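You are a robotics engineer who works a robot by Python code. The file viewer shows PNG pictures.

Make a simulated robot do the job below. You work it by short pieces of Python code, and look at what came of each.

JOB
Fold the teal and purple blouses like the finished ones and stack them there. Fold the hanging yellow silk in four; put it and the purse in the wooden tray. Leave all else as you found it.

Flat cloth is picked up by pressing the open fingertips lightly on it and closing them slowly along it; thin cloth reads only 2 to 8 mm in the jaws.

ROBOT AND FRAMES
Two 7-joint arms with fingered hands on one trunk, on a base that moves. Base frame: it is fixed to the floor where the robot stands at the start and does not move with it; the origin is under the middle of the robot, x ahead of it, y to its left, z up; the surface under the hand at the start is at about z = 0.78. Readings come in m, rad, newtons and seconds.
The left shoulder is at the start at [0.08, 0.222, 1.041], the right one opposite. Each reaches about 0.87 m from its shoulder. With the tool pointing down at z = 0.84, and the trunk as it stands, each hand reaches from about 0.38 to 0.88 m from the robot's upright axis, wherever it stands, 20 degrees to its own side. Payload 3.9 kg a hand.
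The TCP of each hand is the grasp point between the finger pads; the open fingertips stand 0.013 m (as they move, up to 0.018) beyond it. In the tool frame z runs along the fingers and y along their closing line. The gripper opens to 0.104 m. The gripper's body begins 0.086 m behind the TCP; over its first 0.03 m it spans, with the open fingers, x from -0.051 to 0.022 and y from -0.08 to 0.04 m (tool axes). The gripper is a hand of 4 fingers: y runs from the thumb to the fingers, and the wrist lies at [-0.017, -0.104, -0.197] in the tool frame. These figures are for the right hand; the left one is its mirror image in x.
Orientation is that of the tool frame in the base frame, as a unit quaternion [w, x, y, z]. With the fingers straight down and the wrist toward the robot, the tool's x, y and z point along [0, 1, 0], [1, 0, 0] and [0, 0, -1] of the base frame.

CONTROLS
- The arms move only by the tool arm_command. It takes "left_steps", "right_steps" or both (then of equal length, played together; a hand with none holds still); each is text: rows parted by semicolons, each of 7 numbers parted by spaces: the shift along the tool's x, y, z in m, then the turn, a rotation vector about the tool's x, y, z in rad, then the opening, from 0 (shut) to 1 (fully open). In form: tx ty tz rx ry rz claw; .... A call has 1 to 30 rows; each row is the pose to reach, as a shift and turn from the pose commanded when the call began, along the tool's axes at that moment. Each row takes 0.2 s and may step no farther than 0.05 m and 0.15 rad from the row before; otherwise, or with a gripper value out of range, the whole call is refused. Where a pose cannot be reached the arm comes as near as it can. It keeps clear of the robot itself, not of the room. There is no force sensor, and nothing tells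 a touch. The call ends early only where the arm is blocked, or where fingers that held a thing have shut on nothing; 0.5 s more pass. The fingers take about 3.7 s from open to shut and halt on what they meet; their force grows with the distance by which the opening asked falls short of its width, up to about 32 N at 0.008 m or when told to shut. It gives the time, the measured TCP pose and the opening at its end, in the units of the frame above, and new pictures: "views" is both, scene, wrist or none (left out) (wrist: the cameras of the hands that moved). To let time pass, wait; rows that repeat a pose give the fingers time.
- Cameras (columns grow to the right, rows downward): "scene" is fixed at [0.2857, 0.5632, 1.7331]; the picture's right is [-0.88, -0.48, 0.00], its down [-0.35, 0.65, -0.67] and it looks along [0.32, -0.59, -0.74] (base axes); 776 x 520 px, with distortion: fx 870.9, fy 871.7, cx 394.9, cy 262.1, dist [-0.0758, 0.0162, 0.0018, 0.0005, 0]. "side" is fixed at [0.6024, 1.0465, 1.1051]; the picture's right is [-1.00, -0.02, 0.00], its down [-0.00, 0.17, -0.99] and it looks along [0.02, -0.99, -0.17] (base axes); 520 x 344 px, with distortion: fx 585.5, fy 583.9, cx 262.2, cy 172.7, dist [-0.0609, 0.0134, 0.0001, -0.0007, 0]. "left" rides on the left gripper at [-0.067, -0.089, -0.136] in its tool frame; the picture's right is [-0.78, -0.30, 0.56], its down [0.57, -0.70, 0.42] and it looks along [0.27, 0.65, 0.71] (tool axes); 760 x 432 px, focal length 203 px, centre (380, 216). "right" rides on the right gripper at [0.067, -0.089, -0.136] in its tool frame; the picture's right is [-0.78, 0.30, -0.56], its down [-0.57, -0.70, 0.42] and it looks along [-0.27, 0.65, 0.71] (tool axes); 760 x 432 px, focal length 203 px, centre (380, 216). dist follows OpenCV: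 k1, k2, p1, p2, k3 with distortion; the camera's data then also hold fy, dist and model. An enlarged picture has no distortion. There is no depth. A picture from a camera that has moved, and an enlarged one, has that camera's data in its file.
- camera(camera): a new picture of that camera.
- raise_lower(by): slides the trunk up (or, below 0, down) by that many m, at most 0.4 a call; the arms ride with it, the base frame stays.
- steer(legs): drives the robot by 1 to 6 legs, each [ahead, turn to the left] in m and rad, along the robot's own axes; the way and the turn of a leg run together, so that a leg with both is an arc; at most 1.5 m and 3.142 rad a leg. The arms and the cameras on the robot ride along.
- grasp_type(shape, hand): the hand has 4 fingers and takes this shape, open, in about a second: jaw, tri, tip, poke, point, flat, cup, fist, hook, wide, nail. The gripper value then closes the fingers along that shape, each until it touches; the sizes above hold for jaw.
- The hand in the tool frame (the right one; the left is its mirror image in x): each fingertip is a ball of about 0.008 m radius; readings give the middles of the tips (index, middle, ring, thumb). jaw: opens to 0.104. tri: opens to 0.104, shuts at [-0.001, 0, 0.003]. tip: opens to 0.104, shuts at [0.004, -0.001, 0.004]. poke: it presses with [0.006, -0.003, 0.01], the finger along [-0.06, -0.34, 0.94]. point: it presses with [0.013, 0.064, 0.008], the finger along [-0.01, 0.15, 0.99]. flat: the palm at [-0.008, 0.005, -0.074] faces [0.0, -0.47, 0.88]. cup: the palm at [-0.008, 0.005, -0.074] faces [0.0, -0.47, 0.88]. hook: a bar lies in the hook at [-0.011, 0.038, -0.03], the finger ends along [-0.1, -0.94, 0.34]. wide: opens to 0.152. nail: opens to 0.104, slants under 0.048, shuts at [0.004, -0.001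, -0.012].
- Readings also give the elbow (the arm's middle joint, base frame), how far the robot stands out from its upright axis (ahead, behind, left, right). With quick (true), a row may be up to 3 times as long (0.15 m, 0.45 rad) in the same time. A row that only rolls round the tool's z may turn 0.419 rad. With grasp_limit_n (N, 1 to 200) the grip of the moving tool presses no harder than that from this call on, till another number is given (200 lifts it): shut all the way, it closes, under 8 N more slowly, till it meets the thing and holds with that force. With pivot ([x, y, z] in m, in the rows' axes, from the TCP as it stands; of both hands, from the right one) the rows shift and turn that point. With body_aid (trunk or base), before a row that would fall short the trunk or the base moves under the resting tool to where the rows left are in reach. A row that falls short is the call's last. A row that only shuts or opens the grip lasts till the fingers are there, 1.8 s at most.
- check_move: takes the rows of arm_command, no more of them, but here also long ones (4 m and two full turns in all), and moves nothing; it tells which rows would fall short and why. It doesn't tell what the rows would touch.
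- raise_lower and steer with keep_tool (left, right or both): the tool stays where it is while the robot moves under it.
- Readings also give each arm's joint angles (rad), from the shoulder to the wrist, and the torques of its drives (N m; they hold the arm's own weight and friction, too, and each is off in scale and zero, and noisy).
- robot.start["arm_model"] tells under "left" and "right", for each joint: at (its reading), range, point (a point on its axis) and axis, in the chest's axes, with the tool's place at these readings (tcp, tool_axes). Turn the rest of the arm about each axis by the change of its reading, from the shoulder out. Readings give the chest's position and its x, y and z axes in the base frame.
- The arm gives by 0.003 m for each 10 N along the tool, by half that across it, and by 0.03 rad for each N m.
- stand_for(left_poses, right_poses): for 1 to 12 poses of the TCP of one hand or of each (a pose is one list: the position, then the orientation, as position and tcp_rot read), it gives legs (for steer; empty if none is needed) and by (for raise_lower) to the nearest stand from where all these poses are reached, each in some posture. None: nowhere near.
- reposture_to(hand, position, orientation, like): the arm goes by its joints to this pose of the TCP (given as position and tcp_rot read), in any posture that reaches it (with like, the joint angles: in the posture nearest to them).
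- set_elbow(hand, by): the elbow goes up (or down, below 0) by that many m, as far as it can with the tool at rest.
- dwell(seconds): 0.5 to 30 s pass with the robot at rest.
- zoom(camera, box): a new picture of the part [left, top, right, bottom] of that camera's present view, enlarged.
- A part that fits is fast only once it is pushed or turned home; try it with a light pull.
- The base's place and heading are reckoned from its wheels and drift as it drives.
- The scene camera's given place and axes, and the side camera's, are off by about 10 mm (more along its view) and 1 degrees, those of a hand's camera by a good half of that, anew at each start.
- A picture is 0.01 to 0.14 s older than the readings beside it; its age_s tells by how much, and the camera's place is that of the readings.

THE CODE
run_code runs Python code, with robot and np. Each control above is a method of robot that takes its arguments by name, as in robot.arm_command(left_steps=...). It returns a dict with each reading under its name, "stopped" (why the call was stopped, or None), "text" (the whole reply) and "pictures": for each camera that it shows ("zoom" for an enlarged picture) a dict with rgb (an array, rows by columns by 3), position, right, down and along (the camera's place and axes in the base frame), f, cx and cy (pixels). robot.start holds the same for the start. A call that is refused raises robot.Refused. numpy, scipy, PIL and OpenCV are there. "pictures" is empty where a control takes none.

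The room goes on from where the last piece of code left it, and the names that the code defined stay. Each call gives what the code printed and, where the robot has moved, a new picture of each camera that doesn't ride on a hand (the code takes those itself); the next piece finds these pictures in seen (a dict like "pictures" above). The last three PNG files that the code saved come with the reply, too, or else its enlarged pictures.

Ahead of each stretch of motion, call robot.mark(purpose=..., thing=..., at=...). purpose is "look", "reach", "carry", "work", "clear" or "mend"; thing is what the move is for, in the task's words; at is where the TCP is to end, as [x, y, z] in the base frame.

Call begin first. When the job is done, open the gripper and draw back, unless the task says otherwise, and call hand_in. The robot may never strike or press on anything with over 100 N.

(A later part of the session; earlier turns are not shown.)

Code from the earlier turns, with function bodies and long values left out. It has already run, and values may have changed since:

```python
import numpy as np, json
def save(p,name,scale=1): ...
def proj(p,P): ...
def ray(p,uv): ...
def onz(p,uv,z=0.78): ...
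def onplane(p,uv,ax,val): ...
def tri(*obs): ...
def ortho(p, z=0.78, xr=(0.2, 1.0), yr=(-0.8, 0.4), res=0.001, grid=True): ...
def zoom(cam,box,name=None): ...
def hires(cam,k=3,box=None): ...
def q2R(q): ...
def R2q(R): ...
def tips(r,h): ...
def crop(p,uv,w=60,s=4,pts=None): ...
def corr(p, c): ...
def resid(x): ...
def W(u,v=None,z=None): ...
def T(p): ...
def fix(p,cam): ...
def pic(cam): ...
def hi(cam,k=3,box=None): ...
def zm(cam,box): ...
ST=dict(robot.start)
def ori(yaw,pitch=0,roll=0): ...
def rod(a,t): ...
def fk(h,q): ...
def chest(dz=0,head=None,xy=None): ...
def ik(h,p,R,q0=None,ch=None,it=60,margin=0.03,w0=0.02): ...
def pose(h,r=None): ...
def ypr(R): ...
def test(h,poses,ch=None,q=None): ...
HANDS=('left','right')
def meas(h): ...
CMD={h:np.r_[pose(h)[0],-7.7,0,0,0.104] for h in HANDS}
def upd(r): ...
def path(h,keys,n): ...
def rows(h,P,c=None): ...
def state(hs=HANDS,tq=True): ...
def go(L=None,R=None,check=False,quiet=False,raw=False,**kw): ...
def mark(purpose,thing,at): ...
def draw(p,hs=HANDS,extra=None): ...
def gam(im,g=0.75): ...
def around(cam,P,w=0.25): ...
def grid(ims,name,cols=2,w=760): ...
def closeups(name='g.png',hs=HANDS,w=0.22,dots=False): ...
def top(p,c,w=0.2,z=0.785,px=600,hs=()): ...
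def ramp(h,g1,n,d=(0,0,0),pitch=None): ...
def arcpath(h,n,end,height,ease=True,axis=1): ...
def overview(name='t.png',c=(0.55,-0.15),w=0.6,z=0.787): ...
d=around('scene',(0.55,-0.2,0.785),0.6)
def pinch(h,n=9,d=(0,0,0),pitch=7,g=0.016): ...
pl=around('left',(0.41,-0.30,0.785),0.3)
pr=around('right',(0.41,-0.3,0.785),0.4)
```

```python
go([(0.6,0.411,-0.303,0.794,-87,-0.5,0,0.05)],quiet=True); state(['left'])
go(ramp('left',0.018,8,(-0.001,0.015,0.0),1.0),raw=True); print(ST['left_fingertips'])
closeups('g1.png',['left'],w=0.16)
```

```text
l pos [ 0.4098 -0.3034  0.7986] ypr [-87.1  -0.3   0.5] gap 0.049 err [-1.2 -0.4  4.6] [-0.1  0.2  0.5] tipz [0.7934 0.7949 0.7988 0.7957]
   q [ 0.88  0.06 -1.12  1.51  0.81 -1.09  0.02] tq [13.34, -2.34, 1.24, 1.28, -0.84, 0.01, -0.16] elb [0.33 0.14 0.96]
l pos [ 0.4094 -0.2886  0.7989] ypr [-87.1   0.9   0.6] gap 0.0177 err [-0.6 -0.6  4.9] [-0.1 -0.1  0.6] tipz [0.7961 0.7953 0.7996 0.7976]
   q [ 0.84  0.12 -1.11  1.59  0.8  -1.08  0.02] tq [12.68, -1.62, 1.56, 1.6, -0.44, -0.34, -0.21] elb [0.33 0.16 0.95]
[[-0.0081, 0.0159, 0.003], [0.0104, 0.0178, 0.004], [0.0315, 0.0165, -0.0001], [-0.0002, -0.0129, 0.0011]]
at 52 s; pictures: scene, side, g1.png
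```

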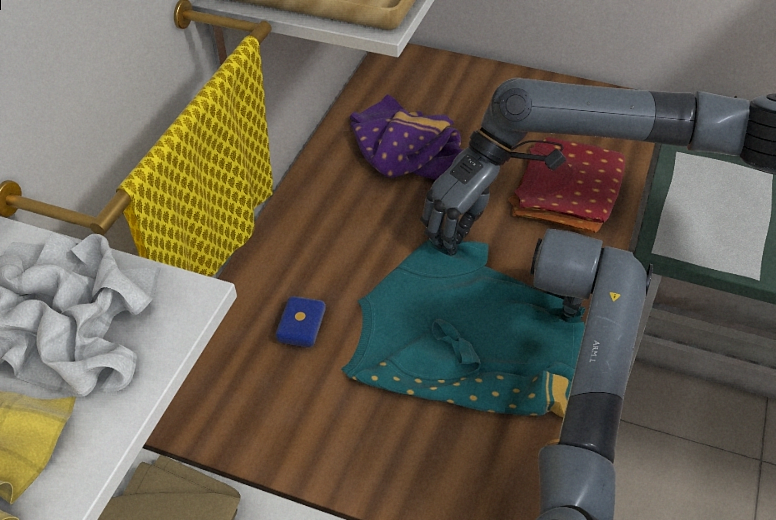

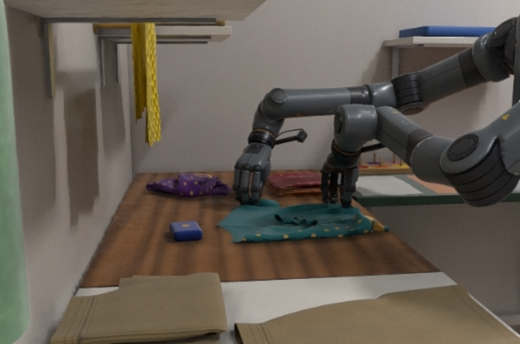

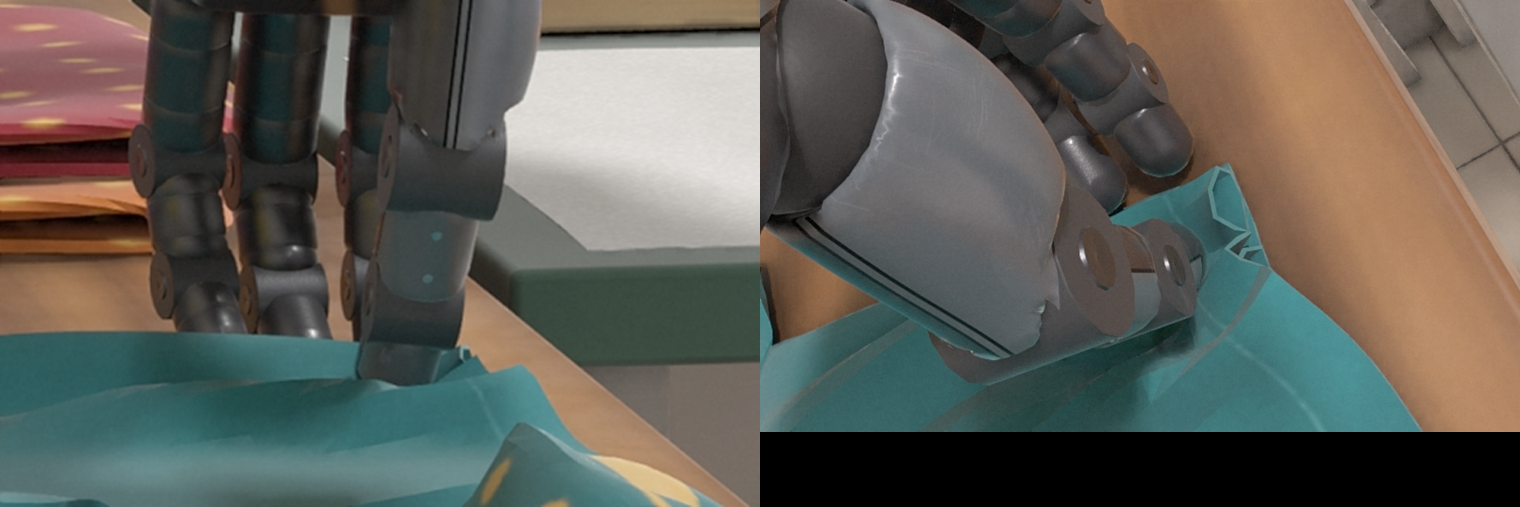

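```python
go(ramp('left',0.0,1,(0,0.003,0),2)*4,raw=True); print(ST['left_fingertips'])
closeups('g1.png',['left'],w=0.14); overview();
```

```text
l pos [ 0.409  -0.286   0.8007] ypr [-87.3   2.3   0.4] gap 0.0 err [-1.  -1.   6.7] [-0.3  0.3  0.4] tipz [0.7965 0.7962 0.7997 0.7966]
   q [ 0.82  0.14 -1.11  1.61  0.79 -1.06  0.01] tq [10.78, -1.2, 0.69, 0.94, -0.59, -0.18, -0.18] elb [0.32 0.16 0.95]
[[-0.0069, 0.0033, 0.0043], [0.0107, 0.004, 0.0047], [0.0289, 0.0008, 0.0012], [0.0011, -0.0092, 0.0037]]
at 53 s; pictures: scene, side, g1.png, t.png
```

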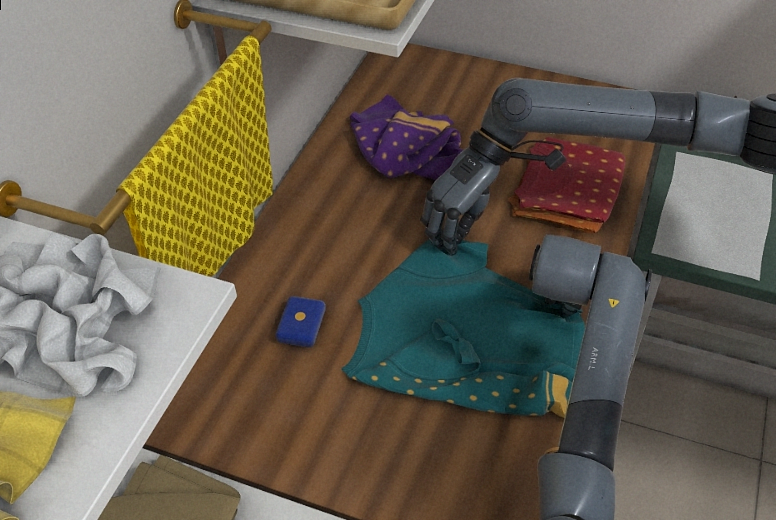

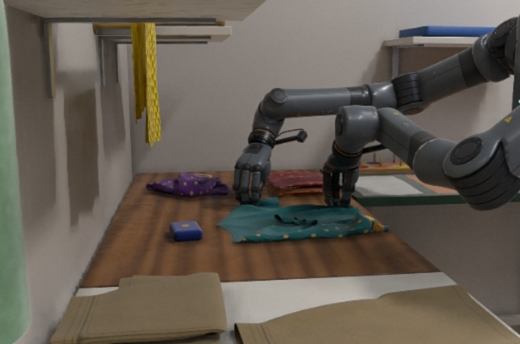

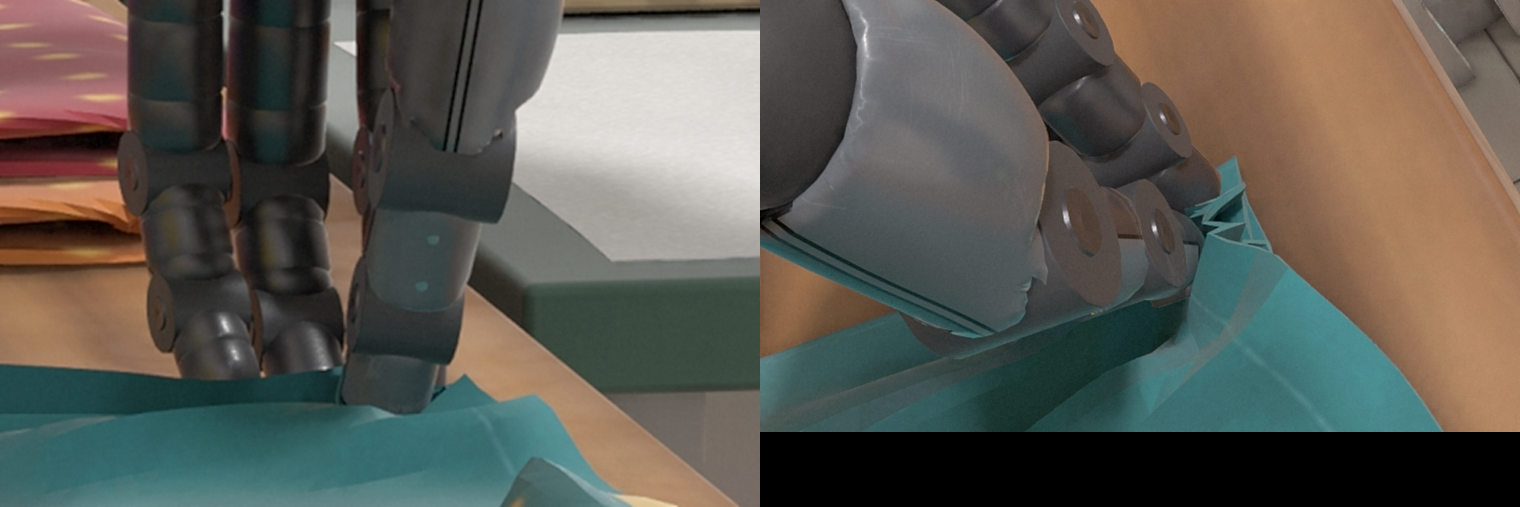

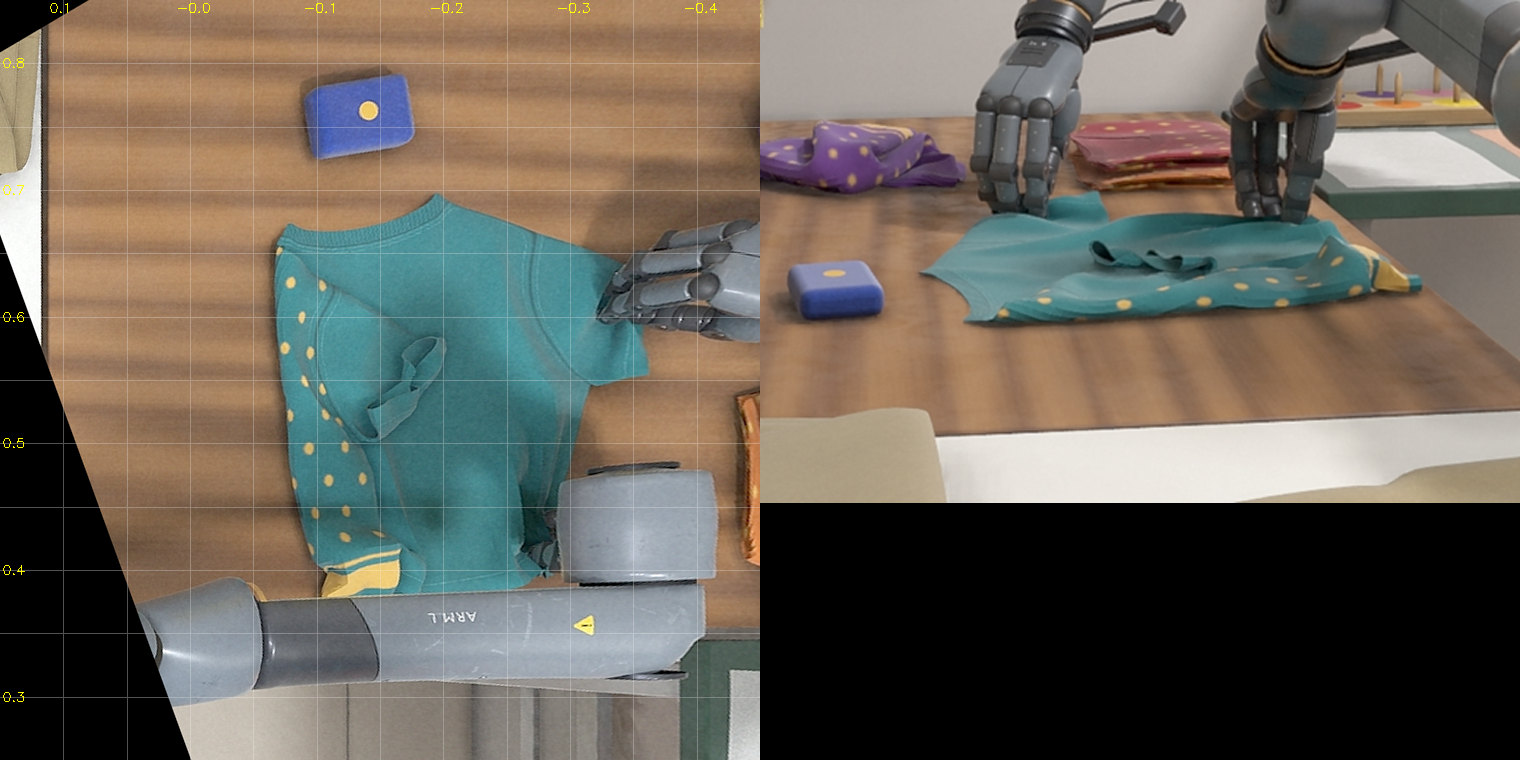

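```python
L=arcpath('left',18,(0.405,-0.243,0.817,-84,38,0,0),0.02)
R=arcpath('right',18,(0.577,-0.146,0.814,120,-45,0,0),0.088)
go(L,R,raw=True,check=True)
mark('work','teal blouse',(0.577,-0.146,0.814))
go(L,R,raw=True); print(ST['left_fingertips'],ST['right_fingertips'])
closeups('g1.png',w=0.25); overview();
```

```text
left 18 rows, max step [0.006 0.044]
right 18 rows, max step [0.022 0.095]
every row is in reach
left fingertips at the last pose, as now bent (base frame): [[0.428, -0.193, 0.816], [0.446, -0.19, 0.816], [0.462, -0.181, 0.818], [0.435, -0.183, 0.811]]
right fingertips at the last pose, as now bent (base frame): [[0.58, -0.068, 0.803], [0.596, -0.056, 0.804], [0.612, -0.046, 0.81], [0.589, -0.066, 0.814]]
l pos [ 0.4055 -0.2425  0.8175] ypr [-84.2  38.3   0.3] gap 0.0 err [0.5 0.5 0.5] [-0.2  0.3  0.3] tipz [0.8155 0.8163 0.8172 0.8117]
   q [ 0.44  0.45 -1.04  1.92  0.86 -0.4  -0.26] tq [13.02, -2.9, 2.5, 4.9, -0.75, 1.49, -0.15] elb [0.26 0.28 0.9 ]
r pos [ 0.5761 -0.145   0.8145] ypr [ 1.203e+02 -4.470e+01  1.000e-01] gap 0.0023 err [-0.9  1.   0.5] [0.3 0.3 0.1] tipz [0.8034 0.8031 0.8109 0.8132]
   q [ 1.19  0.55 -1.28  1.53  1.18 -1.52 -1.02] tq [17.32, 4.16, 5.99, 1.8, -1.08, -0.06, -0.02] elb [ 0.32 -0.33  1.07]
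[[-0.0067, 0.0023, 0.0043], [0.0107, 0.004, 0.0047], [0.0289, 0.0008, 0.0012], [0.0016, -0.0064, 0.0023]] [[0.0081, 0.0124, 0.0033], [-0.0116, 0.0124, 0.0037], [-0.0296, 0.0041, 0.001], [-0.0009, 0.0025, -0.0007]]
at 58 s; pictures: scene, side, g1.png, t.png
```

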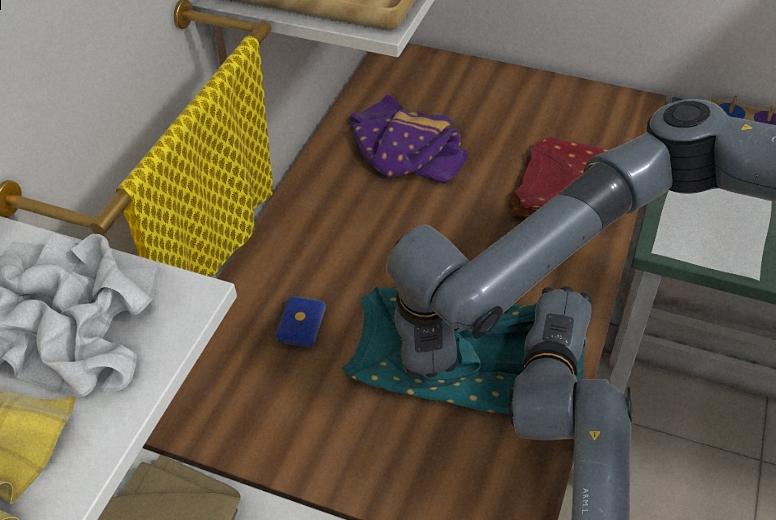

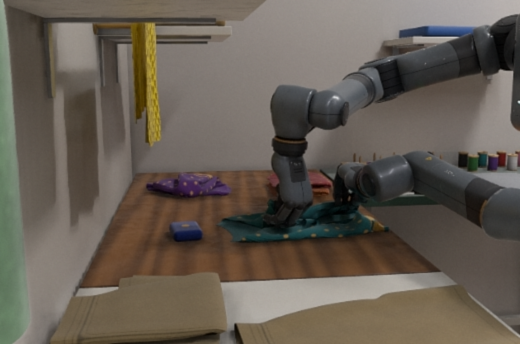

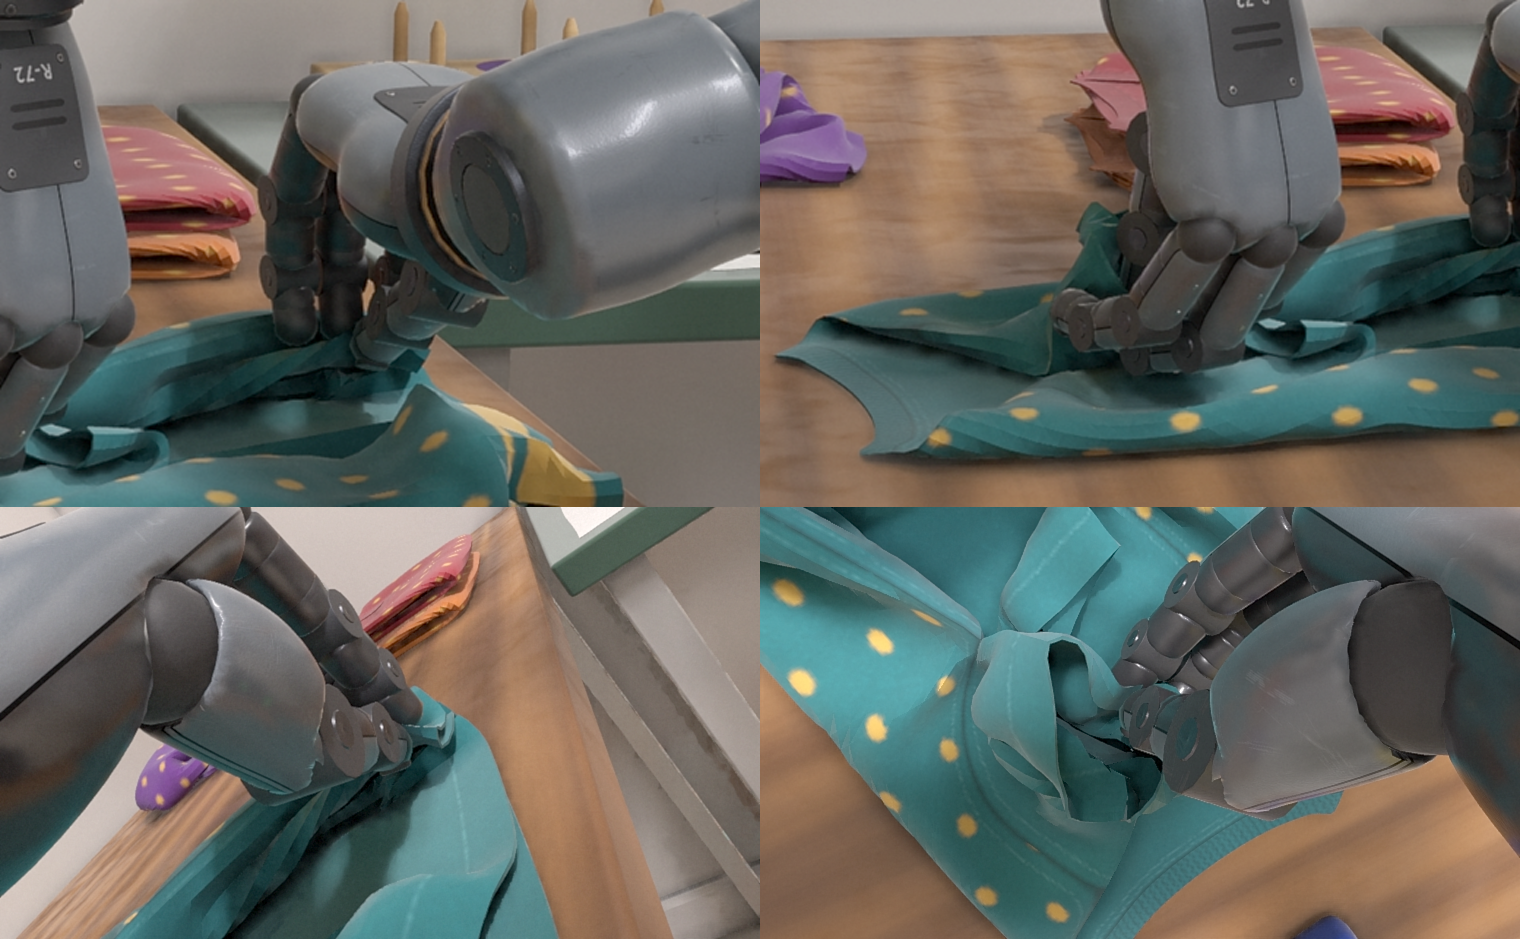

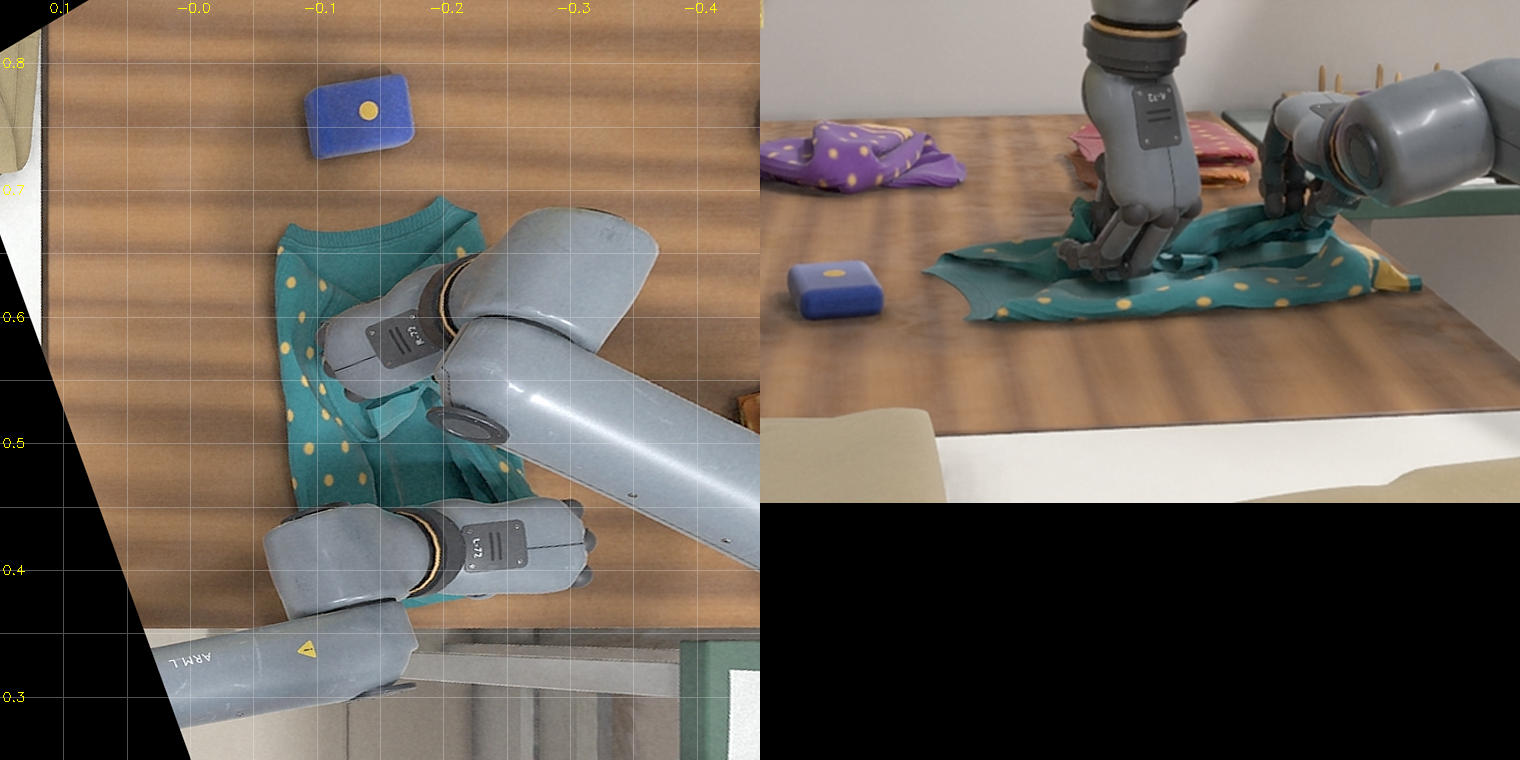

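```python
a=hi('right',2); b=hi('left',2)
grid([gam(a['rgb']),gam(b['rgb'])],'g.png',1,1400)
grid([top(a,(0.52,-0.2),0.36,0.79,760),top(b,(0.48,-0.2),0.36,0.79,760)],'t.png')
```

```text
at 58 s; pictures: g.png, t.png
```

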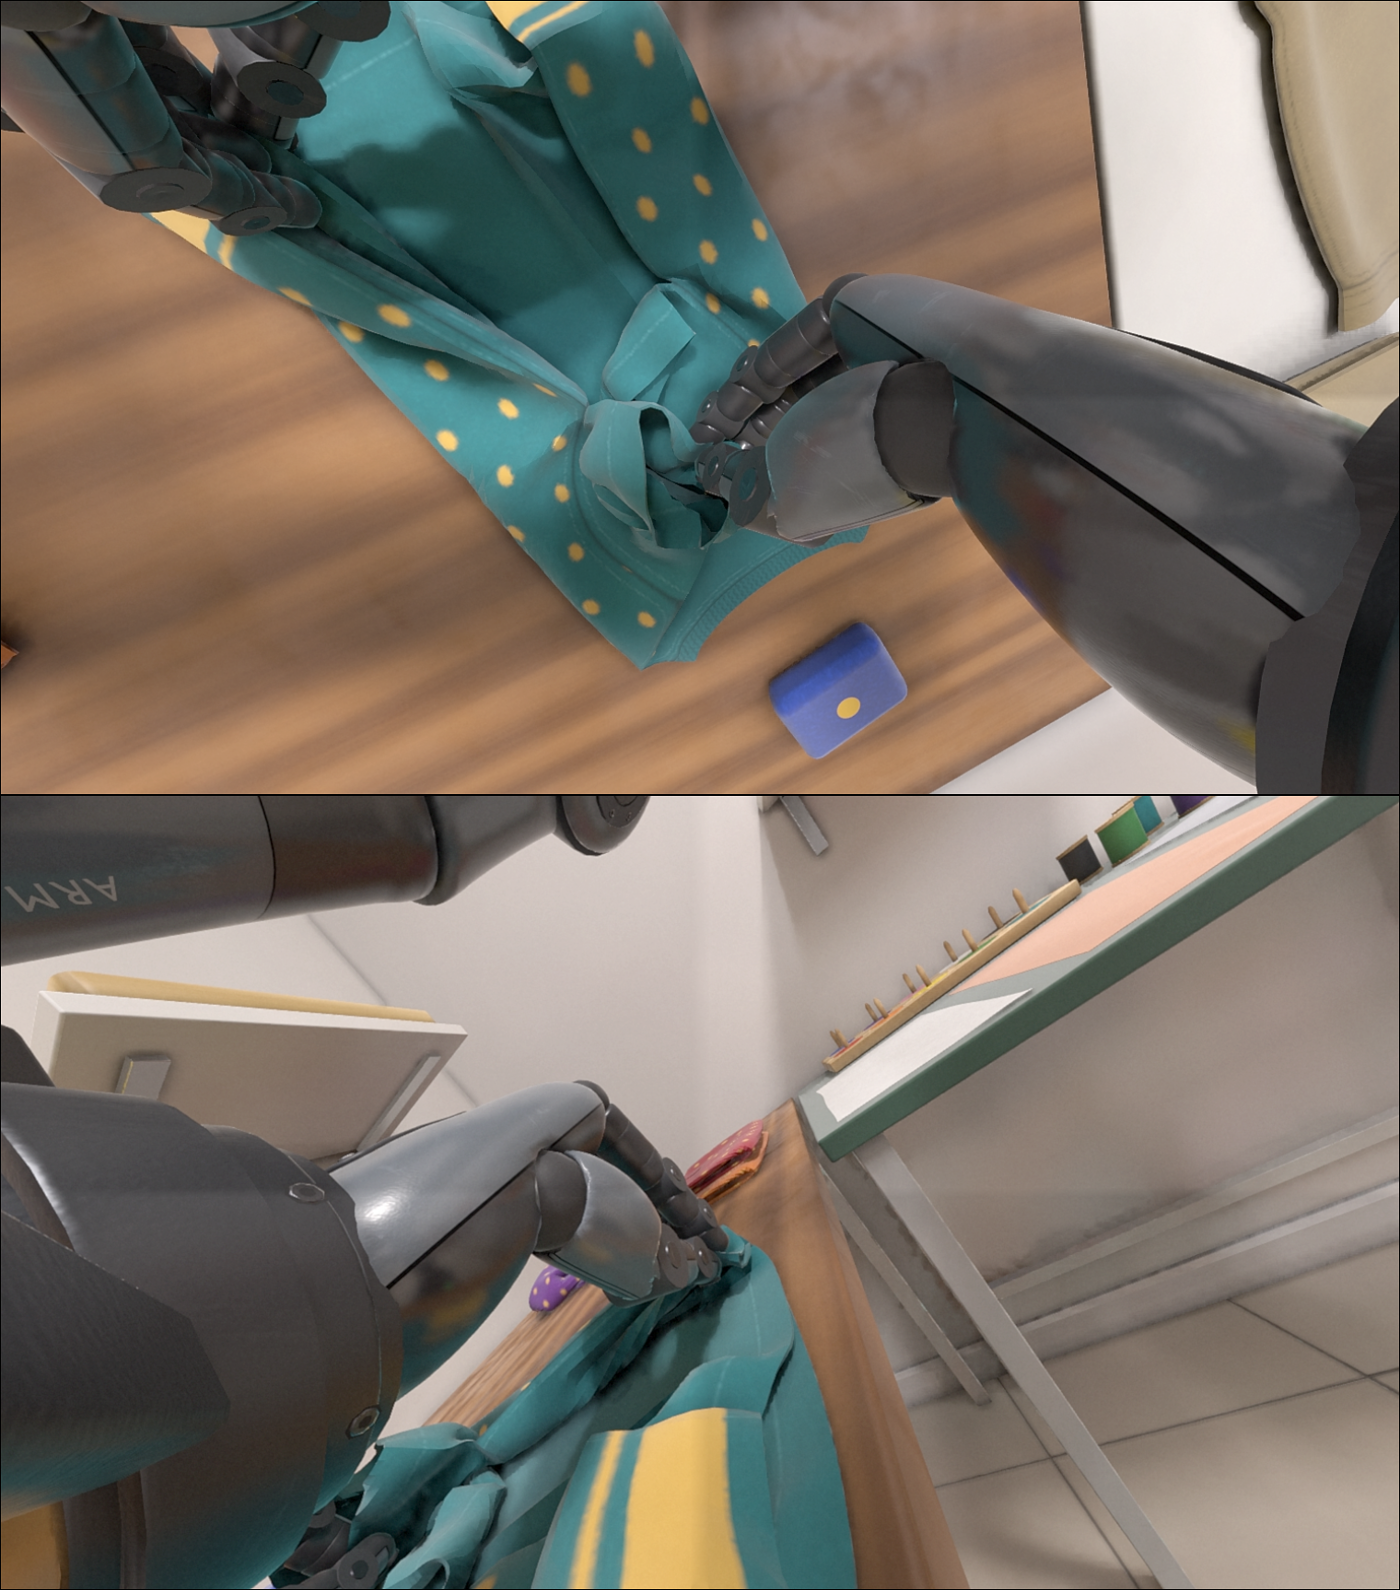

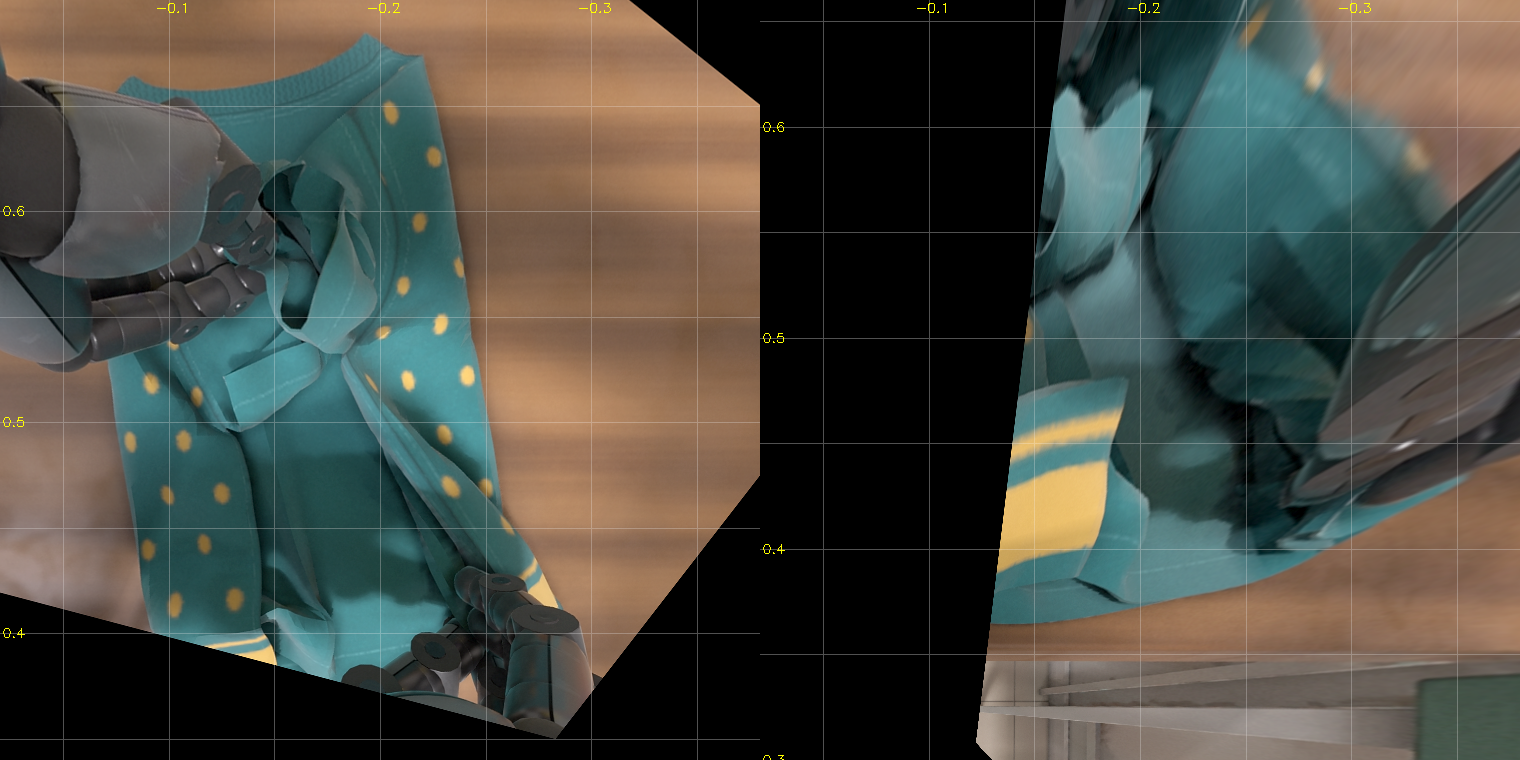

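```python
mark('work','teal blouse',(0.40,-0.212,0.812))
go([(0.8,0.400,-0.212,0.812,-84,38,0,0)],quiet=True)
mark('clear','teal blouse',(0.40,-0.13,0.87))
L=[(0.8,0.399,-0.205,0.818,-84,36,0,0.024),(1.4,0.398,-0.175,0.838,-78,28,0,0.035),(2.6,0.40,-0.08,0.88,-45,10,0,0.05)]
R=[(0.8,0.573,-0.138,0.816,120,-40,0,0.026),(1.4,0.558,-0.112,0.826,118,-25,0,0.035),(2.0,0.55,-0.13,0.87,105,-15,0,0.045),(2.6,0.53,-0.22,0.89,85,-8,0,0.05)]
go(L,R,check=True); go(L,R)
a=hi('right',2); b=hi('left',2); d=around('scene',(0.53,-0.17,0.79),0.5)
grid([top(a,(0.52,-0.17),0.38,0.79,760),top(b,(0.52,-0.17),0.38,0.79,760),top(d,(0.52,-0.17),0.38,0.79,760),gam(around('side',(0.52,-0.15,0.8),0.42)['rgb'])],'t.png')
```

```text
left 13 rows, max step [0.023 0.149]
right 13 rows, max step [0.043 0.155]
every row is in reach
left fingertips at the last pose, as now bent (base frame): [[0.405, -0.033, 0.877], [0.417, -0.02, 0.877], [0.425, -0.003, 0.88], [0.403, -0.02, 0.876]]
right fingertips at the last pose, as now bent (base frame): [[0.546, -0.136, 0.885], [0.565, -0.135, 0.885], [0.584, -0.142, 0.889], [0.554, -0.145, 0.891]]
Traceback (most recent call last):
  File "code37", line 7, in <module>
    go(L,R,check=True); go(L,R)
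                        ~~^^^^^
  File "code10", line 46, in go
    assert mx[0]<=lim[0] and mx[1]<=lim[1],(h,mx)
           ^^^^^^^^^^^^^^^^^^^^^^^^^^^^^^^
AssertionError: ('right', [np.float64(0.04271900298831111), 0.1553420607750757])
at 59 s; pictures: scene, side
```

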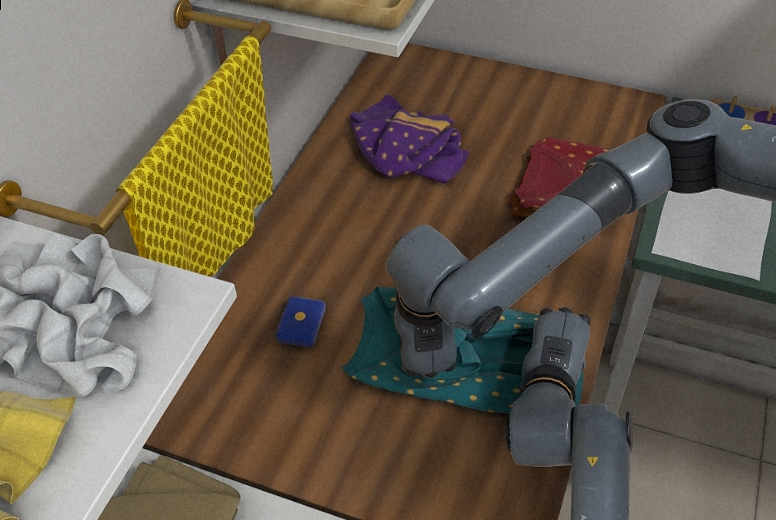

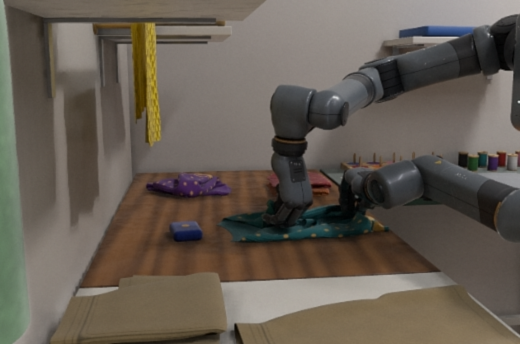

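```python
def fit(L=None,R=None,lim=(0.048,0.145)):
    """stretch the key times till the row limits hold"""
    for s in np.arange(1,4,0.04):
        T_=max(k[-1][0] for k in (L,R) if k is not None); n=int(np.ceil(T_*s/0.2-1e-6)); f=n*0.2/T_
        K=[None if k is None else [(x[0]*f,)+tuple(x[1:]) for x in k] for k in (L,R)]
        if all(k is None or np.all(np.array(rows(h,path(h,k,n))[1])<=lim) for h,k in zip(HANDS,K)): return K
def mv(L=None,R=None,**kw): return go(*fit(L,R),**kw)
L=[(0.8,0.399,-0.205,0.818,-84,36,0,0.024),(1.4,0.398,-0.175,0.838,-78,28,0,0.035),(3.2,0.40,-0.07,0.87,-35,5,0,0.05)]
R=[(0.8,0.573,-0.138,0.816,120,-40,0,0.026),(1.4,0.558,-0.112,0.826,118,-25,0,0.035),(2.0,0.55,-0.13,0.87,105,-15,0,0.045),(3.2,0.47,-0.29,0.88,62,-3,0,0.05)]
mv(L,R)
a=hi('right',2); b=hi('left',2); d=around('scene',(0.53,-0.17,0.79),0.5)
grid([top(a,(0.52,-0.17),0.38,0.79,760),top(b,(0.52,-0.17),0.38,0.79,760),top(d,(0.52,-0.17),0.38,0.79,760),gam(around('side',(0.52,-0.15,0.8),0.42)['rgb'])],'t.png')
```

```text
l pos [ 0.3991 -0.0699  0.87  ] ypr [-35.2   5.4   0.1] gap 0.0488 err [-0.9  0.1  0. ] [-0.2  0.4  0.1] tipz [0.8685 0.8699 0.8727 0.8641]
   q [ 0.17  0.34 -0.92  2.38 -0.05 -1.56  0.58] tq [7.21, -2.21, 0.42, 5.28, -1.46, 0.95, -0.07] elb [0.18 0.27 0.87]
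r pos [ 0.4693 -0.2902  0.8802] ypr [62.2 -3.1  0.3] gap 0.0483 err [-0.7 -0.2  0.2] [ 0.2 -0.1  0.3] tipz [0.8742 0.8746 0.8782 0.8789]
   q [ 0.55  1.37 -0.59  2.08  1.71 -1.06 -0.53] tq [12.25, 9.33, 6.65, 1.1, -0.56, 0.65, 0.05] elb [ 0.11 -0.51  1.1 ]
at 64 s; pictures: scene, side, t.png
```

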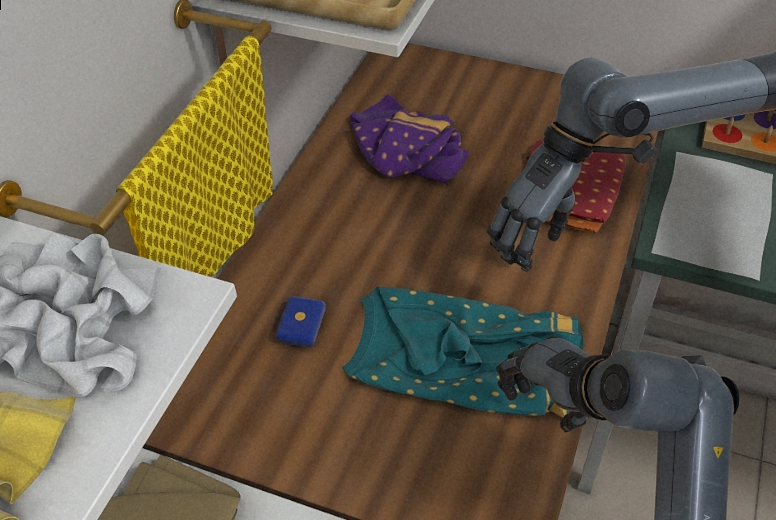

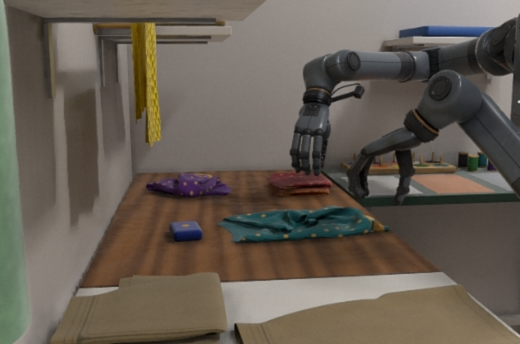

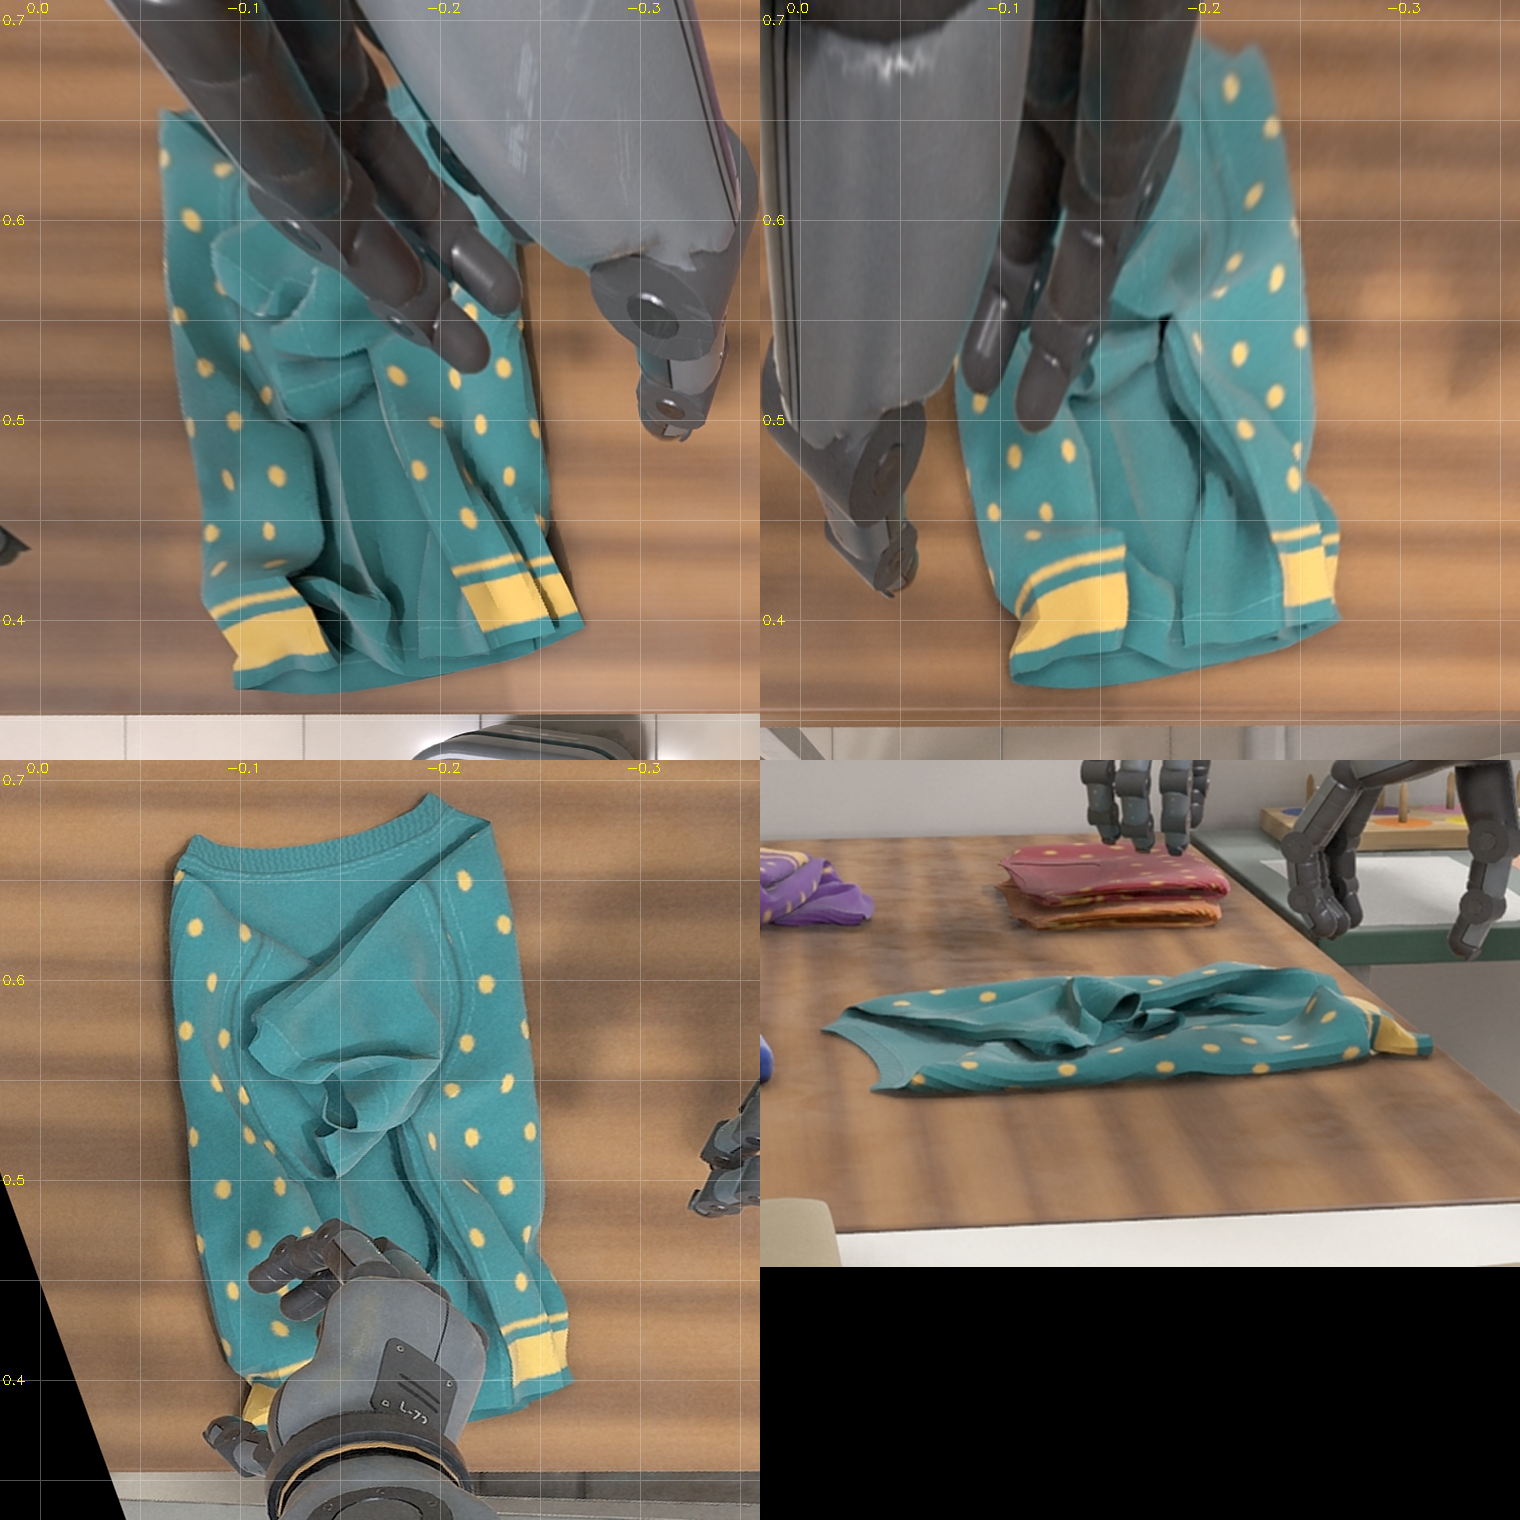

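```python
ch=chest()
test('left',[((.396,-.126,.795),(-5,3,-5)),((.43,-.12,.88),(0,-10,-10)),((.51,-.11,.91),(5,-20,-15)),((.619,-.094,.82),(8,-35,-18))])
test('right',[((.417,-.236,.792),(25,3,5)),((.45,-.23,.88),(20,-10,10)),((.53,-.22,.91),(13,-20,15)),((.635,-.209,.82),(8,-35,18))])
L=[(1.2,.396,-.126,.83,-5,3,-5,0.045),(1.8,.396,-.126,.797),(2.6,.43,-.12,.88,0,-10,-10),(3.4,.51,-.11,.91,5,-20,-15),(4.6,.619,-.094,.82,8,-35,-18)]
R=[(1.2,.417,-.236,.83,25,3,5,0.045),(1.8,.417,-.236,.793),(2.6,.45,-.23,.88,20,-10,10),(3.4,.53,-.22,.91,13,-20,15),(4.6,.635,-.209,.82,8,-35,18)]
go(L,R,check=True);
```

```text
l (0.396, -0.126, 0.795) (-5, 3, -5) e 0.000 [ 0.1   0.08 -1.07  1.98 -0.48 -1.58  1.1 ] elb [0.14 0.2  0.85] wr [ 0.28 -0.08  0.98]
l (0.43, -0.12, 0.88) (0, -10, -10) e 0.000 [ 0.26 -0.14 -0.78  2.02 -0.24 -1.88  0.93] elb [0.18 0.13 0.87] wr [ 0.36 -0.07  1.09]
l (0.51, -0.11, 0.91) (5, -20, -15) e 0.000 [ 0.51 -0.23 -0.41  1.81 -0.02 -1.93  0.87] elb [0.24 0.1  0.9 ] wr [ 0.47 -0.04  1.12]
l (0.619, -0.094, 0.82) (8, -35, -18) e 0.000 [ 0.81 -0.12 -0.11  1.14  0.31 -1.67  0.73] elb [0.31 0.11 0.96] wr [ 0.63 -0.01  1.03]
r (0.417, -0.236, 0.792) (25, 3, 5) e 0.000 [ 0.1   1.33 -0.7   2.35  0.66 -0.7   0.61] elb [ 0.04 -0.51  1.05] wr [ 0.33 -0.31  0.98]
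r (0.45, -0.23, 0.88) (20, -10, 10) e 0.000 [ 0.53  1.33 -0.68  2.3   1.23 -1.07  0.6 ] elb [ 0.12 -0.51  1.09] wr [ 0.4  -0.3   1.09]
r (0.53, -0.22, 0.91) (13, -20, 15) e 0.000 [ 0.86  1.06 -0.76  1.89  1.42 -1.34  0.57] elb [ 0.21 -0.47  1.08] wr [ 0.52 -0.3   1.12]
r (0.635, -0.209, 0.82) (8, -35, 18) e 0.000 [ 1.2   0.47 -0.95  0.77  1.5  -1.43  0.16] elb [ 0.33 -0.32  1.07] wr [ 0.67 -0.29  1.02]
left 23 rows, max step [0.032 0.128]
right 23 rows, max step [0.031 0.16 ]
every row is in reach
left fingertips at the last pose, as now bent (base frame): [[0.653, -0.02, 0.804], [0.649, -0.001, 0.797], [0.646, 0.02, 0.794], [0.597, -0.013, 0.837]]
right fingertips at the last pose, as now bent (base frame): [[0.675, -0.099, 0.802], [0.68, -0.119, 0.796], [0.688, -0.138, 0.792], [0.63, -0.134, 0.836]]
at 64 s; pictures: scene, side
```

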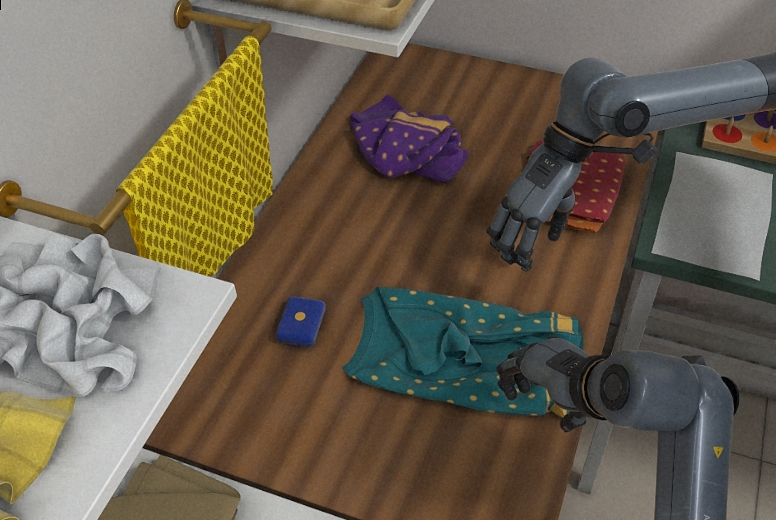

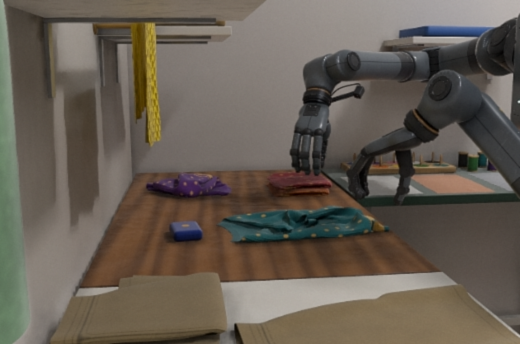

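```python
def spheres(h,s):
    m=1 if h=='right' else -1; g=s[6]/2+0.008
    S=[(0.067,-0.089,-0.136,0.022),(0.04,-0.085,-0.15,0.015),(-0.017,-0.104,-0.197,0.052),(-0.015,-0.06,-0.14,0.042),(0.0,-0.015,-0.105,0.025),(-0.03,-0.015,-0.105,0.025),
       (0.013,0.03,-0.08,0.014),(-0.037,0.03,-0.08,0.014),(0.012,g*0.6+0.025,-0.04,0.012),(-0.036,g*0.6+0.025,-0.04,0.012),(0.01,g,0.004,0.009),(-0.011,g,0.004,0.009),(-0.033,g,0,0.009),
       (0,-g,0.003,0.009),(0,-g*0.6-0.025,-0.04,0.014),(0,-0.045,-0.08,0.02)]
    S=np.array(S); S[:,0]*=m
    return s[:3]+S[:,:3]@ori(*s[3:6]).T,S[:,3]
def clear(L=None,R=None,raw=False):
    if raw: n=len(L if L is not None else R); P=[np.array(k) if k is not None else np.tile(CMD[h],(n,1)) for h,k in zip(HANDS,(L,R))]
    else:
        n=int(round(max(k[-1][0] for k in (L,R) if k is not None)/0.2)); P=[path(h,k,n) if k is not None else np.tile(CMD[h],(n,1)) for h,k in zip(HANDS,(L,R))]
    out=[]
    for a,b in zip(*P):
        (A,ra),(B,rb)=spheres('left',a),spheres('right',b)
        out.append((np.linalg.norm(A[:,None]-B[None],axis=2)-ra[:,None]-rb[None]).min())
    print('hand-hand clearance mm',(np.array(out)*1000).round().astype(int).tolist())
clear(L,R)
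L1=[(1.2,.394,-.122,.835,-7,3,-5,0.045),(1.8,.392,-.126,.822,-5,3,-5)]
R1=[(1.2,.419,-.243,.835,28,3,5,0.045),(1.8,.414,-.238,.82,25,3,5)]
clear(L1,R1)
```

```text
hand-hand clearance mm [120, 104, 86, 68, 27, 11, 11, 11, 11, 10, 9, 9, 11, 14, 18, 22, 26, 29, 33, 38, 41, 44, 45]
hand-hand clearance mm [121, 108, 93, 78, 54, 32, 22, 16, 13]
at 64 s; pictures: none, as the robot has not moved
```

```python
mark('reach','teal blouse',(0.392,-0.126,0.82))
mv([(1.2,.394,-.120,.84,-9,3,-5,0.045),(1.8,.392,-.124,.827,-7,3,-5)],[(1.2,.419,-.245,.84,30,3,5,0.045),(1.8,.414,-.24,.825,27,3,5)])
pl=around('left',(0.39,-0.13,0.785),0.3); pr=around('right',(0.41,-0.23,0.785),0.3)
grid([top(pl,(0.42,-0.13),z=0.789,hs=['left']),top(pr,(0.42,-0.23),z=0.784,hs=['right']),gam(pl['rgb']),gam(pr['rgb'])],'g.png',2,700)
```

```text
l pos [ 0.3917 -0.1237  0.8273] ypr [-7.   3.3 -5. ] gap 0.0452 err [-0.3  0.3  0.3] [0.  0.3 0. ] tipz [0.8262 0.8239 0.8264 0.8224]
   q [ 0.22  0.15 -1.1   2.08 -0.37 -1.69  1.14] tq [8.28, -6.18, 0.01, 4.93, -1.55, 0.78, -0.18] elb [0.18 0.21 0.86]
r pos [ 0.4131 -0.2404  0.8256] ypr [27.3  3.   5.4] gap 0.0458 err [-0.9 -0.4  0.6] [0.3 0.  0.4] tipz [0.8245 0.8223 0.8245 0.8212]
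   q [ 0.11  1.44 -0.61  2.42  0.82 -0.68  0.56] tq [8.13, 8.9, 5.41, 2.71, -1.12, 0.83, 0.0] elb [ 0.04 -0.52  1.09]
at 66 s; pictures: scene, side, g.png
```

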